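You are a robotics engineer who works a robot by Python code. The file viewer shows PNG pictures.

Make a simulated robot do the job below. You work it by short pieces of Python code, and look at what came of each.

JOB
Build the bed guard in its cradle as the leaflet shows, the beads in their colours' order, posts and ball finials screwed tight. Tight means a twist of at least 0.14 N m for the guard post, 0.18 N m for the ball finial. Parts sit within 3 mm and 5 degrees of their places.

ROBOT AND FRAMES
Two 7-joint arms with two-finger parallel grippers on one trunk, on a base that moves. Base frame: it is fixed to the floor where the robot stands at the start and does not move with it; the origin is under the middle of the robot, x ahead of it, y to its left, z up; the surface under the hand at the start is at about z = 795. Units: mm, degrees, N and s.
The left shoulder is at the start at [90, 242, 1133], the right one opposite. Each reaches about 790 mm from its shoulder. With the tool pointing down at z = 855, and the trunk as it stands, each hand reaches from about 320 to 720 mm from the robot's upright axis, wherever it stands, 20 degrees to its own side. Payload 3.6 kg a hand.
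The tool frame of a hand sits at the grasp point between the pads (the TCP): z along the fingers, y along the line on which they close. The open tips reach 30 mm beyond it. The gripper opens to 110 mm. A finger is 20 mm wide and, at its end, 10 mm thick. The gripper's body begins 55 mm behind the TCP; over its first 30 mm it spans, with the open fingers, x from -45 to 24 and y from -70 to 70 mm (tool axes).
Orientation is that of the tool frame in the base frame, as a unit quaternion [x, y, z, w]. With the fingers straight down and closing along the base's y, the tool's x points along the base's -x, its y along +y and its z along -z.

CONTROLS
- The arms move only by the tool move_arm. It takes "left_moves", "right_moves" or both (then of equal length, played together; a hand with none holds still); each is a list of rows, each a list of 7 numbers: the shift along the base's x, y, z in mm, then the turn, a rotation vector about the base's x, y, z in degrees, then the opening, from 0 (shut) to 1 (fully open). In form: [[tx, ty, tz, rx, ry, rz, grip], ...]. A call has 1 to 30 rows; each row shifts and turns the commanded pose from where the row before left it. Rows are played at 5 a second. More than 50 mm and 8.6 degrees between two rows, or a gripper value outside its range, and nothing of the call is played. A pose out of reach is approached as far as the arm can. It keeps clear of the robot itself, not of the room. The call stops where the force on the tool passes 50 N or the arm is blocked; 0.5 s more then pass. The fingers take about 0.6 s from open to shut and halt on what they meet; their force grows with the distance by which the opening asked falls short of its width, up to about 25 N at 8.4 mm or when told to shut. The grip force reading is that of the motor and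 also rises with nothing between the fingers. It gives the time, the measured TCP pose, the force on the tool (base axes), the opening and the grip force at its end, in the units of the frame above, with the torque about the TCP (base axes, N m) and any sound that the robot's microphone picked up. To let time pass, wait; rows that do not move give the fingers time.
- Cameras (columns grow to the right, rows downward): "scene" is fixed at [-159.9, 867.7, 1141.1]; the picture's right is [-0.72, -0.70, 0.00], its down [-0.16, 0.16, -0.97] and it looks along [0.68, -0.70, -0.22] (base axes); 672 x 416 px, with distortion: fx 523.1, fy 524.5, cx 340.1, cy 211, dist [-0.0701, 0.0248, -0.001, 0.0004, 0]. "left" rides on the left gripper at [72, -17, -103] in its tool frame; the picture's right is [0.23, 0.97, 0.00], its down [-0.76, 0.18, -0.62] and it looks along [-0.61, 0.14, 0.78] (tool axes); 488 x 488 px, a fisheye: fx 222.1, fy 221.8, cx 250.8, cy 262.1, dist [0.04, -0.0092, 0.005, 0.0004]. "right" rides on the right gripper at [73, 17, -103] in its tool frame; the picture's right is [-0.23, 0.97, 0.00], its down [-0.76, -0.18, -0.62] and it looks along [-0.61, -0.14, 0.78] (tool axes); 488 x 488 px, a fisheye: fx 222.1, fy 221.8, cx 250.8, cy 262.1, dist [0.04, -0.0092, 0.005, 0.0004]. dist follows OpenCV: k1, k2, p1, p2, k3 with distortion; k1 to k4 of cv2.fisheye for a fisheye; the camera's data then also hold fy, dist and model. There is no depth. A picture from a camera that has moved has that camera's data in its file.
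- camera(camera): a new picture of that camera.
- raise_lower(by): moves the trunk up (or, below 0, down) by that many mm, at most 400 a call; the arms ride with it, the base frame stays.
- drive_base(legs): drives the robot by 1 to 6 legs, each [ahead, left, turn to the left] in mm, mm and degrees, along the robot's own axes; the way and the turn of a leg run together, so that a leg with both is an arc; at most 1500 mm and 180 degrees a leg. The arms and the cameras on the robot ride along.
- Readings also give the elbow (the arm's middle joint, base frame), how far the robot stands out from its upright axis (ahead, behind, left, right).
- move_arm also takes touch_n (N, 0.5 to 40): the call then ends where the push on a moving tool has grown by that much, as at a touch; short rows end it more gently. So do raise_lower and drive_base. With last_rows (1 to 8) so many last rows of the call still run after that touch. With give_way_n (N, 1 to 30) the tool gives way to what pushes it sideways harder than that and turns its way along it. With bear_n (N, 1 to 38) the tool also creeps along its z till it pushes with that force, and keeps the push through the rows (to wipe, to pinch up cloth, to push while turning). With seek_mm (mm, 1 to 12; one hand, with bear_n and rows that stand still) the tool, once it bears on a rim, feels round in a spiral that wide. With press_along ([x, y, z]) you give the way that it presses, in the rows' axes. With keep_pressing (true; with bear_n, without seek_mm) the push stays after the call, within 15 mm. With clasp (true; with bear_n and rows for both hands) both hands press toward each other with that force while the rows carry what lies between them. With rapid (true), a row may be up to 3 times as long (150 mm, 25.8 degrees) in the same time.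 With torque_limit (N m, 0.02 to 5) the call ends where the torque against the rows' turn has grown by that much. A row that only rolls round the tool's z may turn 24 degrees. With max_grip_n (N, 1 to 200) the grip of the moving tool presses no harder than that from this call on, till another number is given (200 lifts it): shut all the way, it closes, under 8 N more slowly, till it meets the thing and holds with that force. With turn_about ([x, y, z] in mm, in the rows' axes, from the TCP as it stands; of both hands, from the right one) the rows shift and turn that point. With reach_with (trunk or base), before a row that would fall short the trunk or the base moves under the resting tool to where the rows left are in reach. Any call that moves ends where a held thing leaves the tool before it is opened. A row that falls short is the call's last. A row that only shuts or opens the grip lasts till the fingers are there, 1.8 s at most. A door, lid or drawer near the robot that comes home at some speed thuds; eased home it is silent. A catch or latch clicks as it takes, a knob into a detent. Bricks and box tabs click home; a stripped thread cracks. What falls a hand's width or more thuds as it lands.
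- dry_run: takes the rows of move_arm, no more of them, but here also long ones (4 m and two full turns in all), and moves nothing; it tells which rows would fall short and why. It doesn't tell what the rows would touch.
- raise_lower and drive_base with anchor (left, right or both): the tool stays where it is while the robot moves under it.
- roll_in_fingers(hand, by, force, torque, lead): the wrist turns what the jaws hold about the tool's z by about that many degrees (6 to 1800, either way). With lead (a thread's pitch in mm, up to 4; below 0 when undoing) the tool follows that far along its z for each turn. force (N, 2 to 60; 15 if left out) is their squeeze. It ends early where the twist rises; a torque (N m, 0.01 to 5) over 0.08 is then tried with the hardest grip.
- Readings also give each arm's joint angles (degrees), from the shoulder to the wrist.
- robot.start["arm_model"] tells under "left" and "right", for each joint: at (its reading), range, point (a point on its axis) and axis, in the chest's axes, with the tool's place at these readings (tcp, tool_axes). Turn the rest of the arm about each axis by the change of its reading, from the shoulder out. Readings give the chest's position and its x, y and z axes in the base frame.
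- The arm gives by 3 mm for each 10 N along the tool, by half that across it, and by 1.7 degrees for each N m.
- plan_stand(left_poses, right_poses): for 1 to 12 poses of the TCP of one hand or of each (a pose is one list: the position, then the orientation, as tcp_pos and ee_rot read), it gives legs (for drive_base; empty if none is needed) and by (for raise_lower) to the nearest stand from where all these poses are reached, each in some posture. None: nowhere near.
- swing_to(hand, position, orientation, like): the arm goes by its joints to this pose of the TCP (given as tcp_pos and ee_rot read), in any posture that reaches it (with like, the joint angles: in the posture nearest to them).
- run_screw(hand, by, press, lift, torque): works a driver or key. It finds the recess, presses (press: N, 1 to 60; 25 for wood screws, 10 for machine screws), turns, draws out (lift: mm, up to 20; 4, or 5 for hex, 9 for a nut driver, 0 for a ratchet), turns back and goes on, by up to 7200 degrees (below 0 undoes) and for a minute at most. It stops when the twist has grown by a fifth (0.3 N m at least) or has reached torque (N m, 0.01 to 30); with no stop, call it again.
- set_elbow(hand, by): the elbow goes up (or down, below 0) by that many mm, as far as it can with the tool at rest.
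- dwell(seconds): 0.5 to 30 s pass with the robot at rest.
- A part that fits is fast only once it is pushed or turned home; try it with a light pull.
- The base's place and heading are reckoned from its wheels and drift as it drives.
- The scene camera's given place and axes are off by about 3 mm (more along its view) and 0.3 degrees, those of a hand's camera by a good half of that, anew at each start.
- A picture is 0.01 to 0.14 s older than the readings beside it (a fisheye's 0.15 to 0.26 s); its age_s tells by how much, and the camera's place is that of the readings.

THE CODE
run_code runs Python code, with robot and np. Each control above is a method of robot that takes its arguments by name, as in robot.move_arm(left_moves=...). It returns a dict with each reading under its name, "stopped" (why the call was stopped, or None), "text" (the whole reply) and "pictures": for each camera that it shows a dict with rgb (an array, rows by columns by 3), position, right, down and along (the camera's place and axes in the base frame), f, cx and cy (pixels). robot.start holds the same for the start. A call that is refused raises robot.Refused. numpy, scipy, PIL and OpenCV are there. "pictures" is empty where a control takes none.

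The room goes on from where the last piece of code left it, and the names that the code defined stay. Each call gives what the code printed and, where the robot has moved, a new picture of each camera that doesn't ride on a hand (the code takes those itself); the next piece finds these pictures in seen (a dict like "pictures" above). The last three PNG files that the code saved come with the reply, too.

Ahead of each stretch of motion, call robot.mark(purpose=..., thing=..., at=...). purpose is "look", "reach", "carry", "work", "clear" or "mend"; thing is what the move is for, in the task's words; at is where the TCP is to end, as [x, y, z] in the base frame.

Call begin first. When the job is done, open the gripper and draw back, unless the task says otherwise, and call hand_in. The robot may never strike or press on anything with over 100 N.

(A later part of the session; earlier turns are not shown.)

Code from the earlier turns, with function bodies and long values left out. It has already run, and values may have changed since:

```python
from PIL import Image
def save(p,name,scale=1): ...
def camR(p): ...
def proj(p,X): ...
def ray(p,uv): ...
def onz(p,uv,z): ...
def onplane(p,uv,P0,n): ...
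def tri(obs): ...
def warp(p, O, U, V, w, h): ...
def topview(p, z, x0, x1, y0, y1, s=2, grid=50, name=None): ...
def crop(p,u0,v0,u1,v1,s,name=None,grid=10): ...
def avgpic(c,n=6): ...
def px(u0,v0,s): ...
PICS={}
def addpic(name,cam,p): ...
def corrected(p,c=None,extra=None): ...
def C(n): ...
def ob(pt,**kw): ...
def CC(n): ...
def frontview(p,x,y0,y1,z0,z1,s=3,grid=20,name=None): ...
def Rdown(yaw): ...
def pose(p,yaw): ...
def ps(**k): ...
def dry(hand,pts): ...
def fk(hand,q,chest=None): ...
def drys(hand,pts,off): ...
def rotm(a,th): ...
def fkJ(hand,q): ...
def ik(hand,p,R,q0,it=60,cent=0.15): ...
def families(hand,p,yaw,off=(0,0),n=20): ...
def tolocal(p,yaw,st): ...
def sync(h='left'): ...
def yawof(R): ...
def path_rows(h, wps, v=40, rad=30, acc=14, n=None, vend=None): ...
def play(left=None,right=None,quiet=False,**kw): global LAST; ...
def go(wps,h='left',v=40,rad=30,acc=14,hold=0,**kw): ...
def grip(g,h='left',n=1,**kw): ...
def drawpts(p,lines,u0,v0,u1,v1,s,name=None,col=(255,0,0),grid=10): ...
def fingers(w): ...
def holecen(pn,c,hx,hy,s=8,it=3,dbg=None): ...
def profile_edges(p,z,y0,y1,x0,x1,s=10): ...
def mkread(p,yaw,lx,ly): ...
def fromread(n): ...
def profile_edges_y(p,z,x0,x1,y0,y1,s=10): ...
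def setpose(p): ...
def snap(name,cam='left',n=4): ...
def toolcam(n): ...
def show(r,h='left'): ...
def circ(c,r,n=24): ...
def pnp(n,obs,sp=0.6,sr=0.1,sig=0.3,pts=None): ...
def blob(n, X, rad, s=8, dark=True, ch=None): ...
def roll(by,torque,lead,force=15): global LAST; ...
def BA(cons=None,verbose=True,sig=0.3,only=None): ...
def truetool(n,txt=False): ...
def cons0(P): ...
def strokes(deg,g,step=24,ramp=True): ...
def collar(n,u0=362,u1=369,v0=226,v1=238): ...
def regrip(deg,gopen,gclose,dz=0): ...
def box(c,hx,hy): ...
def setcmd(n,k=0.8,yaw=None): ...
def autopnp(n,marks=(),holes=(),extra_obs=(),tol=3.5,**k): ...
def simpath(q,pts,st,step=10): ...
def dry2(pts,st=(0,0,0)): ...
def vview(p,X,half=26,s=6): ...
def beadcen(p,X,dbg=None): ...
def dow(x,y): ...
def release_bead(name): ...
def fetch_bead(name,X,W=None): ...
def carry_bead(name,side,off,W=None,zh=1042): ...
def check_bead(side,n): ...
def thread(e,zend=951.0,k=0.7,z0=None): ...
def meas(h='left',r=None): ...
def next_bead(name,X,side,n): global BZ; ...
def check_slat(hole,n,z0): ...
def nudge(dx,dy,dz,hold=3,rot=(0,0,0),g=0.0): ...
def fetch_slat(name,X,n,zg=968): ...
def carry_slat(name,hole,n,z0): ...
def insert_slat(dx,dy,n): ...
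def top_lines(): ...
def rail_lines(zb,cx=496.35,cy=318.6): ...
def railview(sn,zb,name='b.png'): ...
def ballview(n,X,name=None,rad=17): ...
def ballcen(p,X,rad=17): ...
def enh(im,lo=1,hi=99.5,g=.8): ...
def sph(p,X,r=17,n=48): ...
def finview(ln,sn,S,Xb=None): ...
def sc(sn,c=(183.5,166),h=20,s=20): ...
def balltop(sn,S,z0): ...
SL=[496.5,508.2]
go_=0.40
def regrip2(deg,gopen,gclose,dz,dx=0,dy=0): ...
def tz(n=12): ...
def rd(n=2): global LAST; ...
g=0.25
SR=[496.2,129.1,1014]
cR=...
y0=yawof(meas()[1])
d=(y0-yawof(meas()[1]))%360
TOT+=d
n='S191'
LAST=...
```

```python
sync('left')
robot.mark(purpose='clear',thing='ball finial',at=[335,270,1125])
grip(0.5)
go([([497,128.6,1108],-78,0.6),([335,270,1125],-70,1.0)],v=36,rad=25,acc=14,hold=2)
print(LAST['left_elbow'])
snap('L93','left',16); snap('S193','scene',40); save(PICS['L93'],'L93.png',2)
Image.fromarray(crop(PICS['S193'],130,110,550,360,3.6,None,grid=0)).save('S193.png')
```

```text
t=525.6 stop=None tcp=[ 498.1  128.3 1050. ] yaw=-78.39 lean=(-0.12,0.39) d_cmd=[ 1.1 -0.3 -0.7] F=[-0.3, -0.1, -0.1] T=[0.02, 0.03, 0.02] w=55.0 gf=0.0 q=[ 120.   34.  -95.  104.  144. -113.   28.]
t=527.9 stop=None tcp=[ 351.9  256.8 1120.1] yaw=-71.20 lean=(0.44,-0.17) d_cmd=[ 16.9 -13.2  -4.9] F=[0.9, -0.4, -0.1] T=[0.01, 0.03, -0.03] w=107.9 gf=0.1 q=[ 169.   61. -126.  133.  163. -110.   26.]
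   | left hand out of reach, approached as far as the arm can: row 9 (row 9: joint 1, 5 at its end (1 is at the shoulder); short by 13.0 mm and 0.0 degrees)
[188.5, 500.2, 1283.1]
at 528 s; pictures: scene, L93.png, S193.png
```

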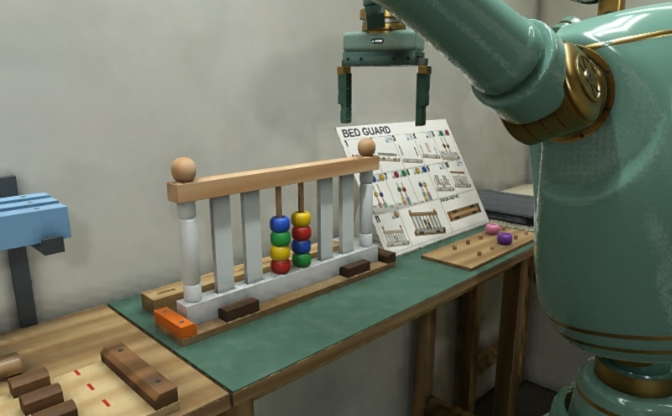

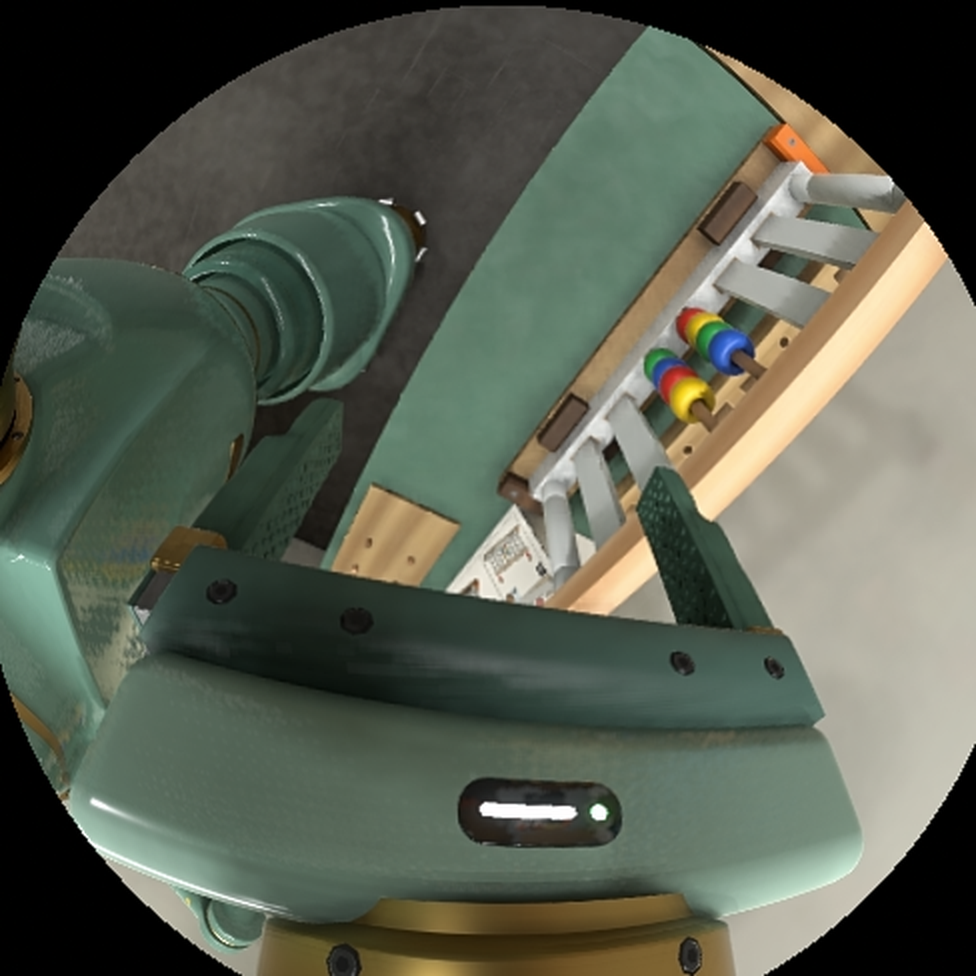

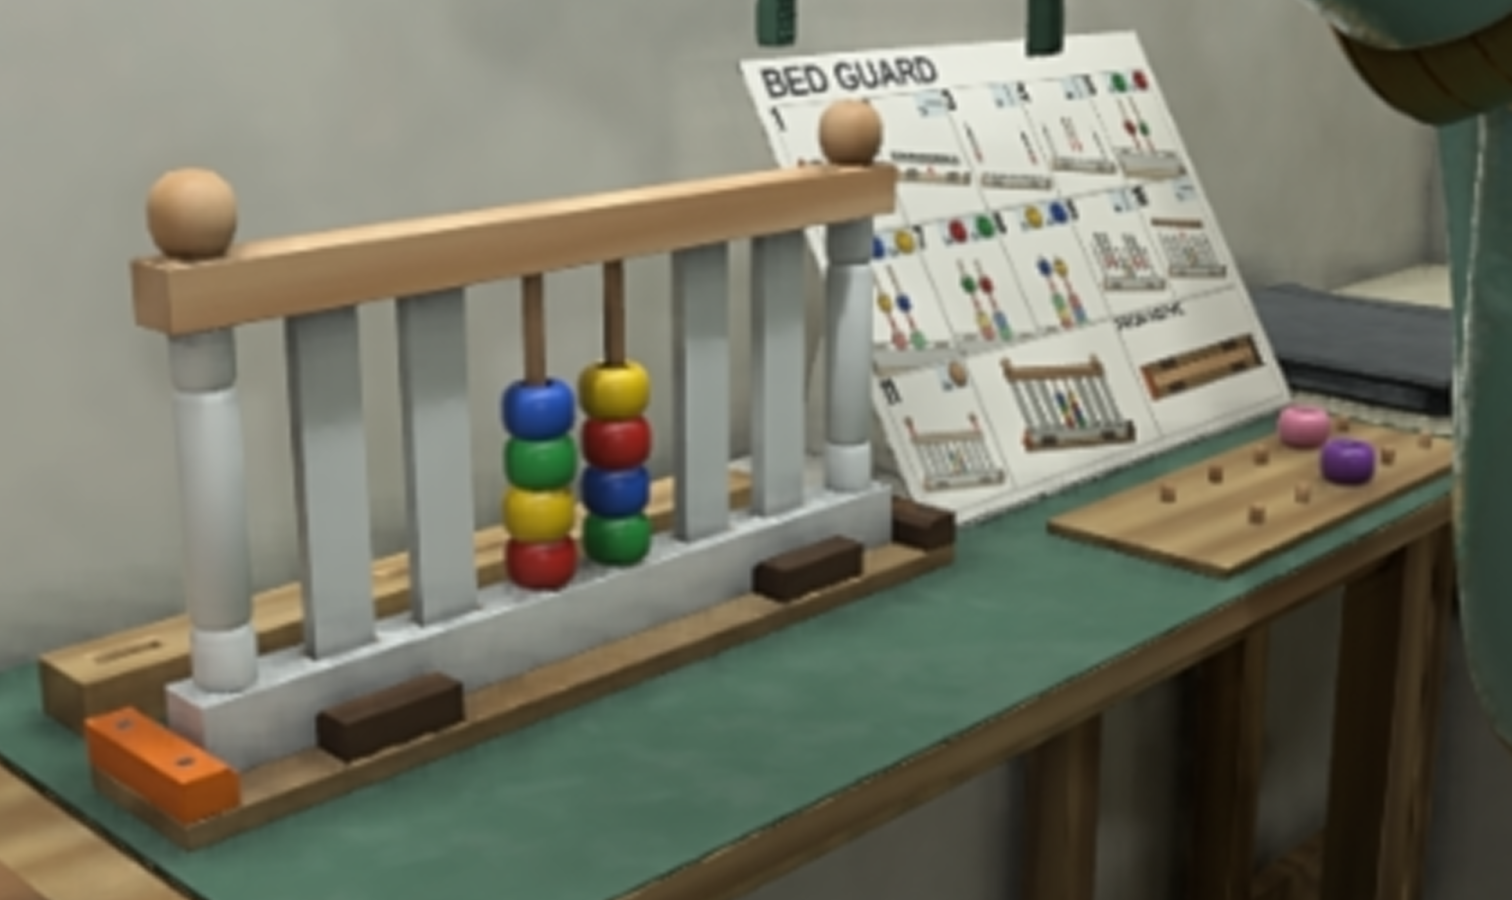

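```python
print('tops',balltop('S193',SL,1048),balltop('S193',SR,1048))
railview('S193',990,'b.png')
a=robot.start['pictures']['scene']['rgb']; b=PICS['S193']['rgb']
d=np.clip(np.abs(a.astype(float)-b.astype(float)).max(2)*3,0,255).astype(np.uint8)
Image.fromarray(np.vstack([np.hstack([a,b]),np.hstack([np.dstack([d]*3),(a//2+b//2)])])).save('c.png')
snap('R93','right',8); save(PICS['R93'],'R93.png',1.5)
```

```text
tops 1049.7009010600937 1049.2009010600943
at 528 s; pictures: b.png, c.png, R93.png
```

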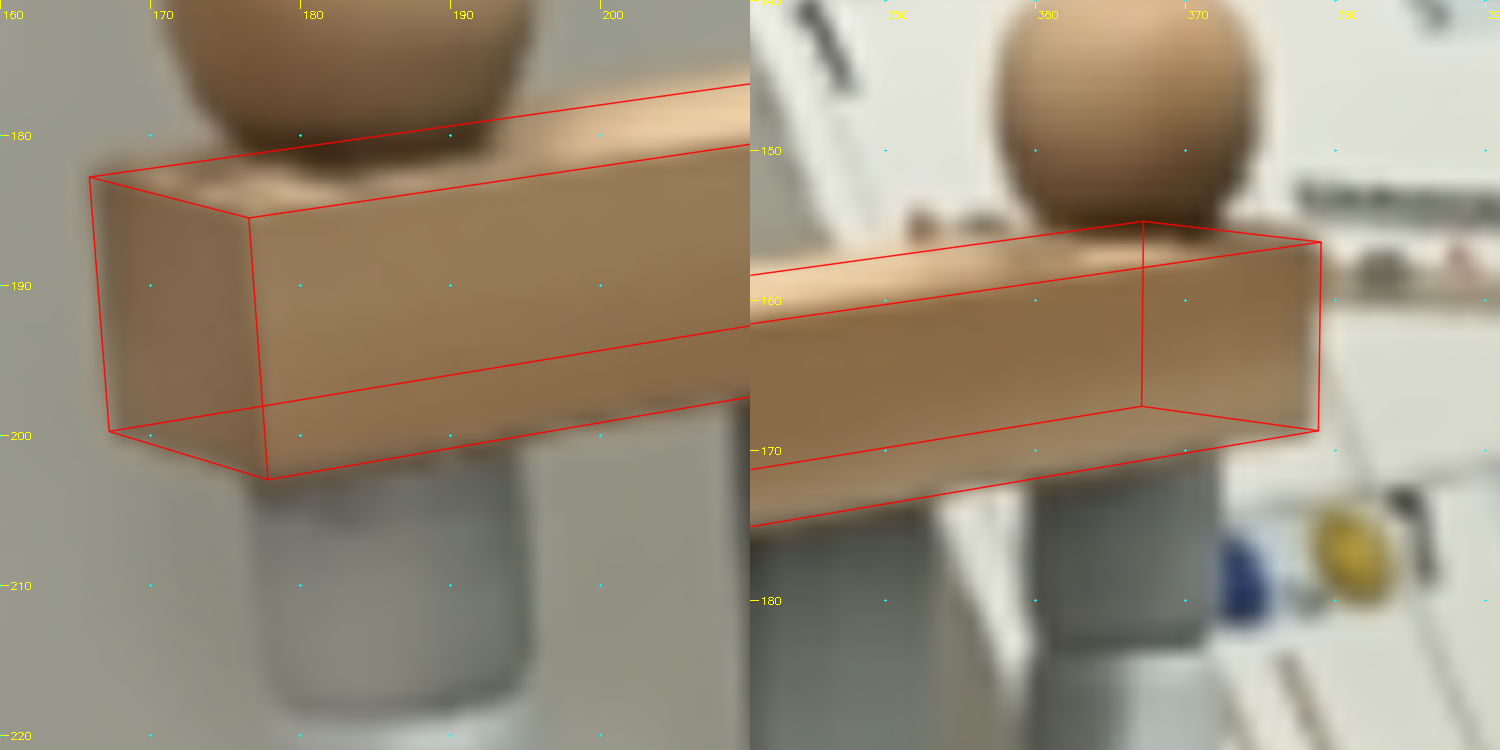

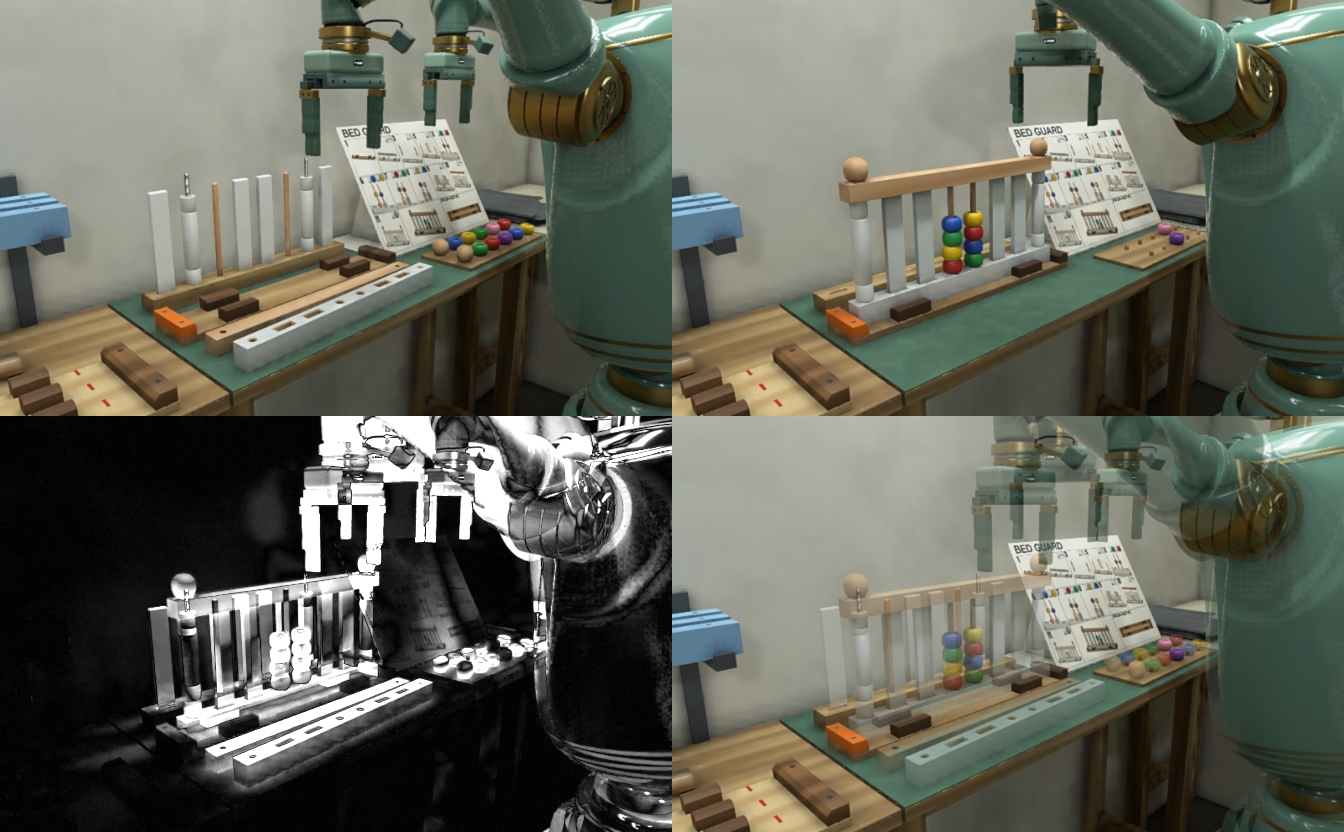

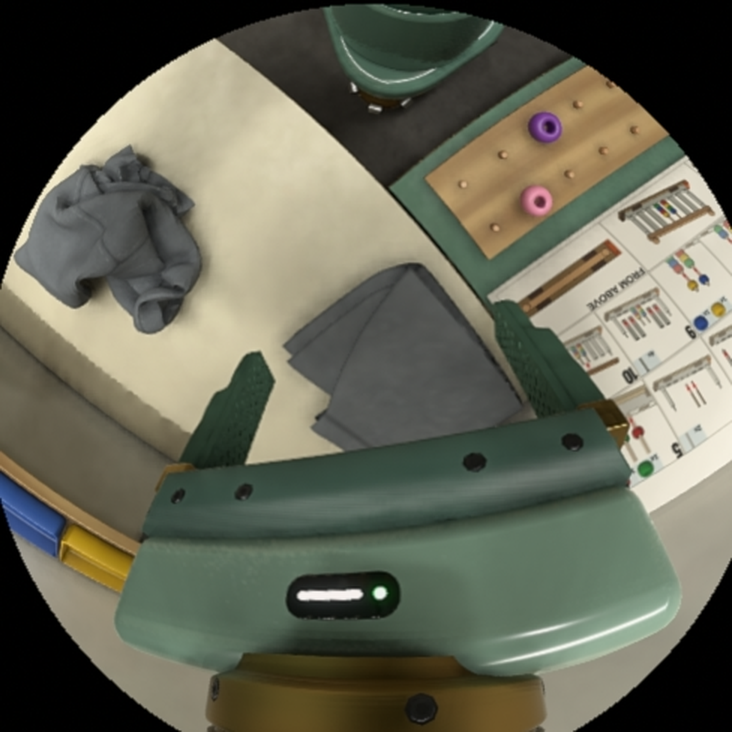

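Request:
hand_in()

```text
Handed in.
```

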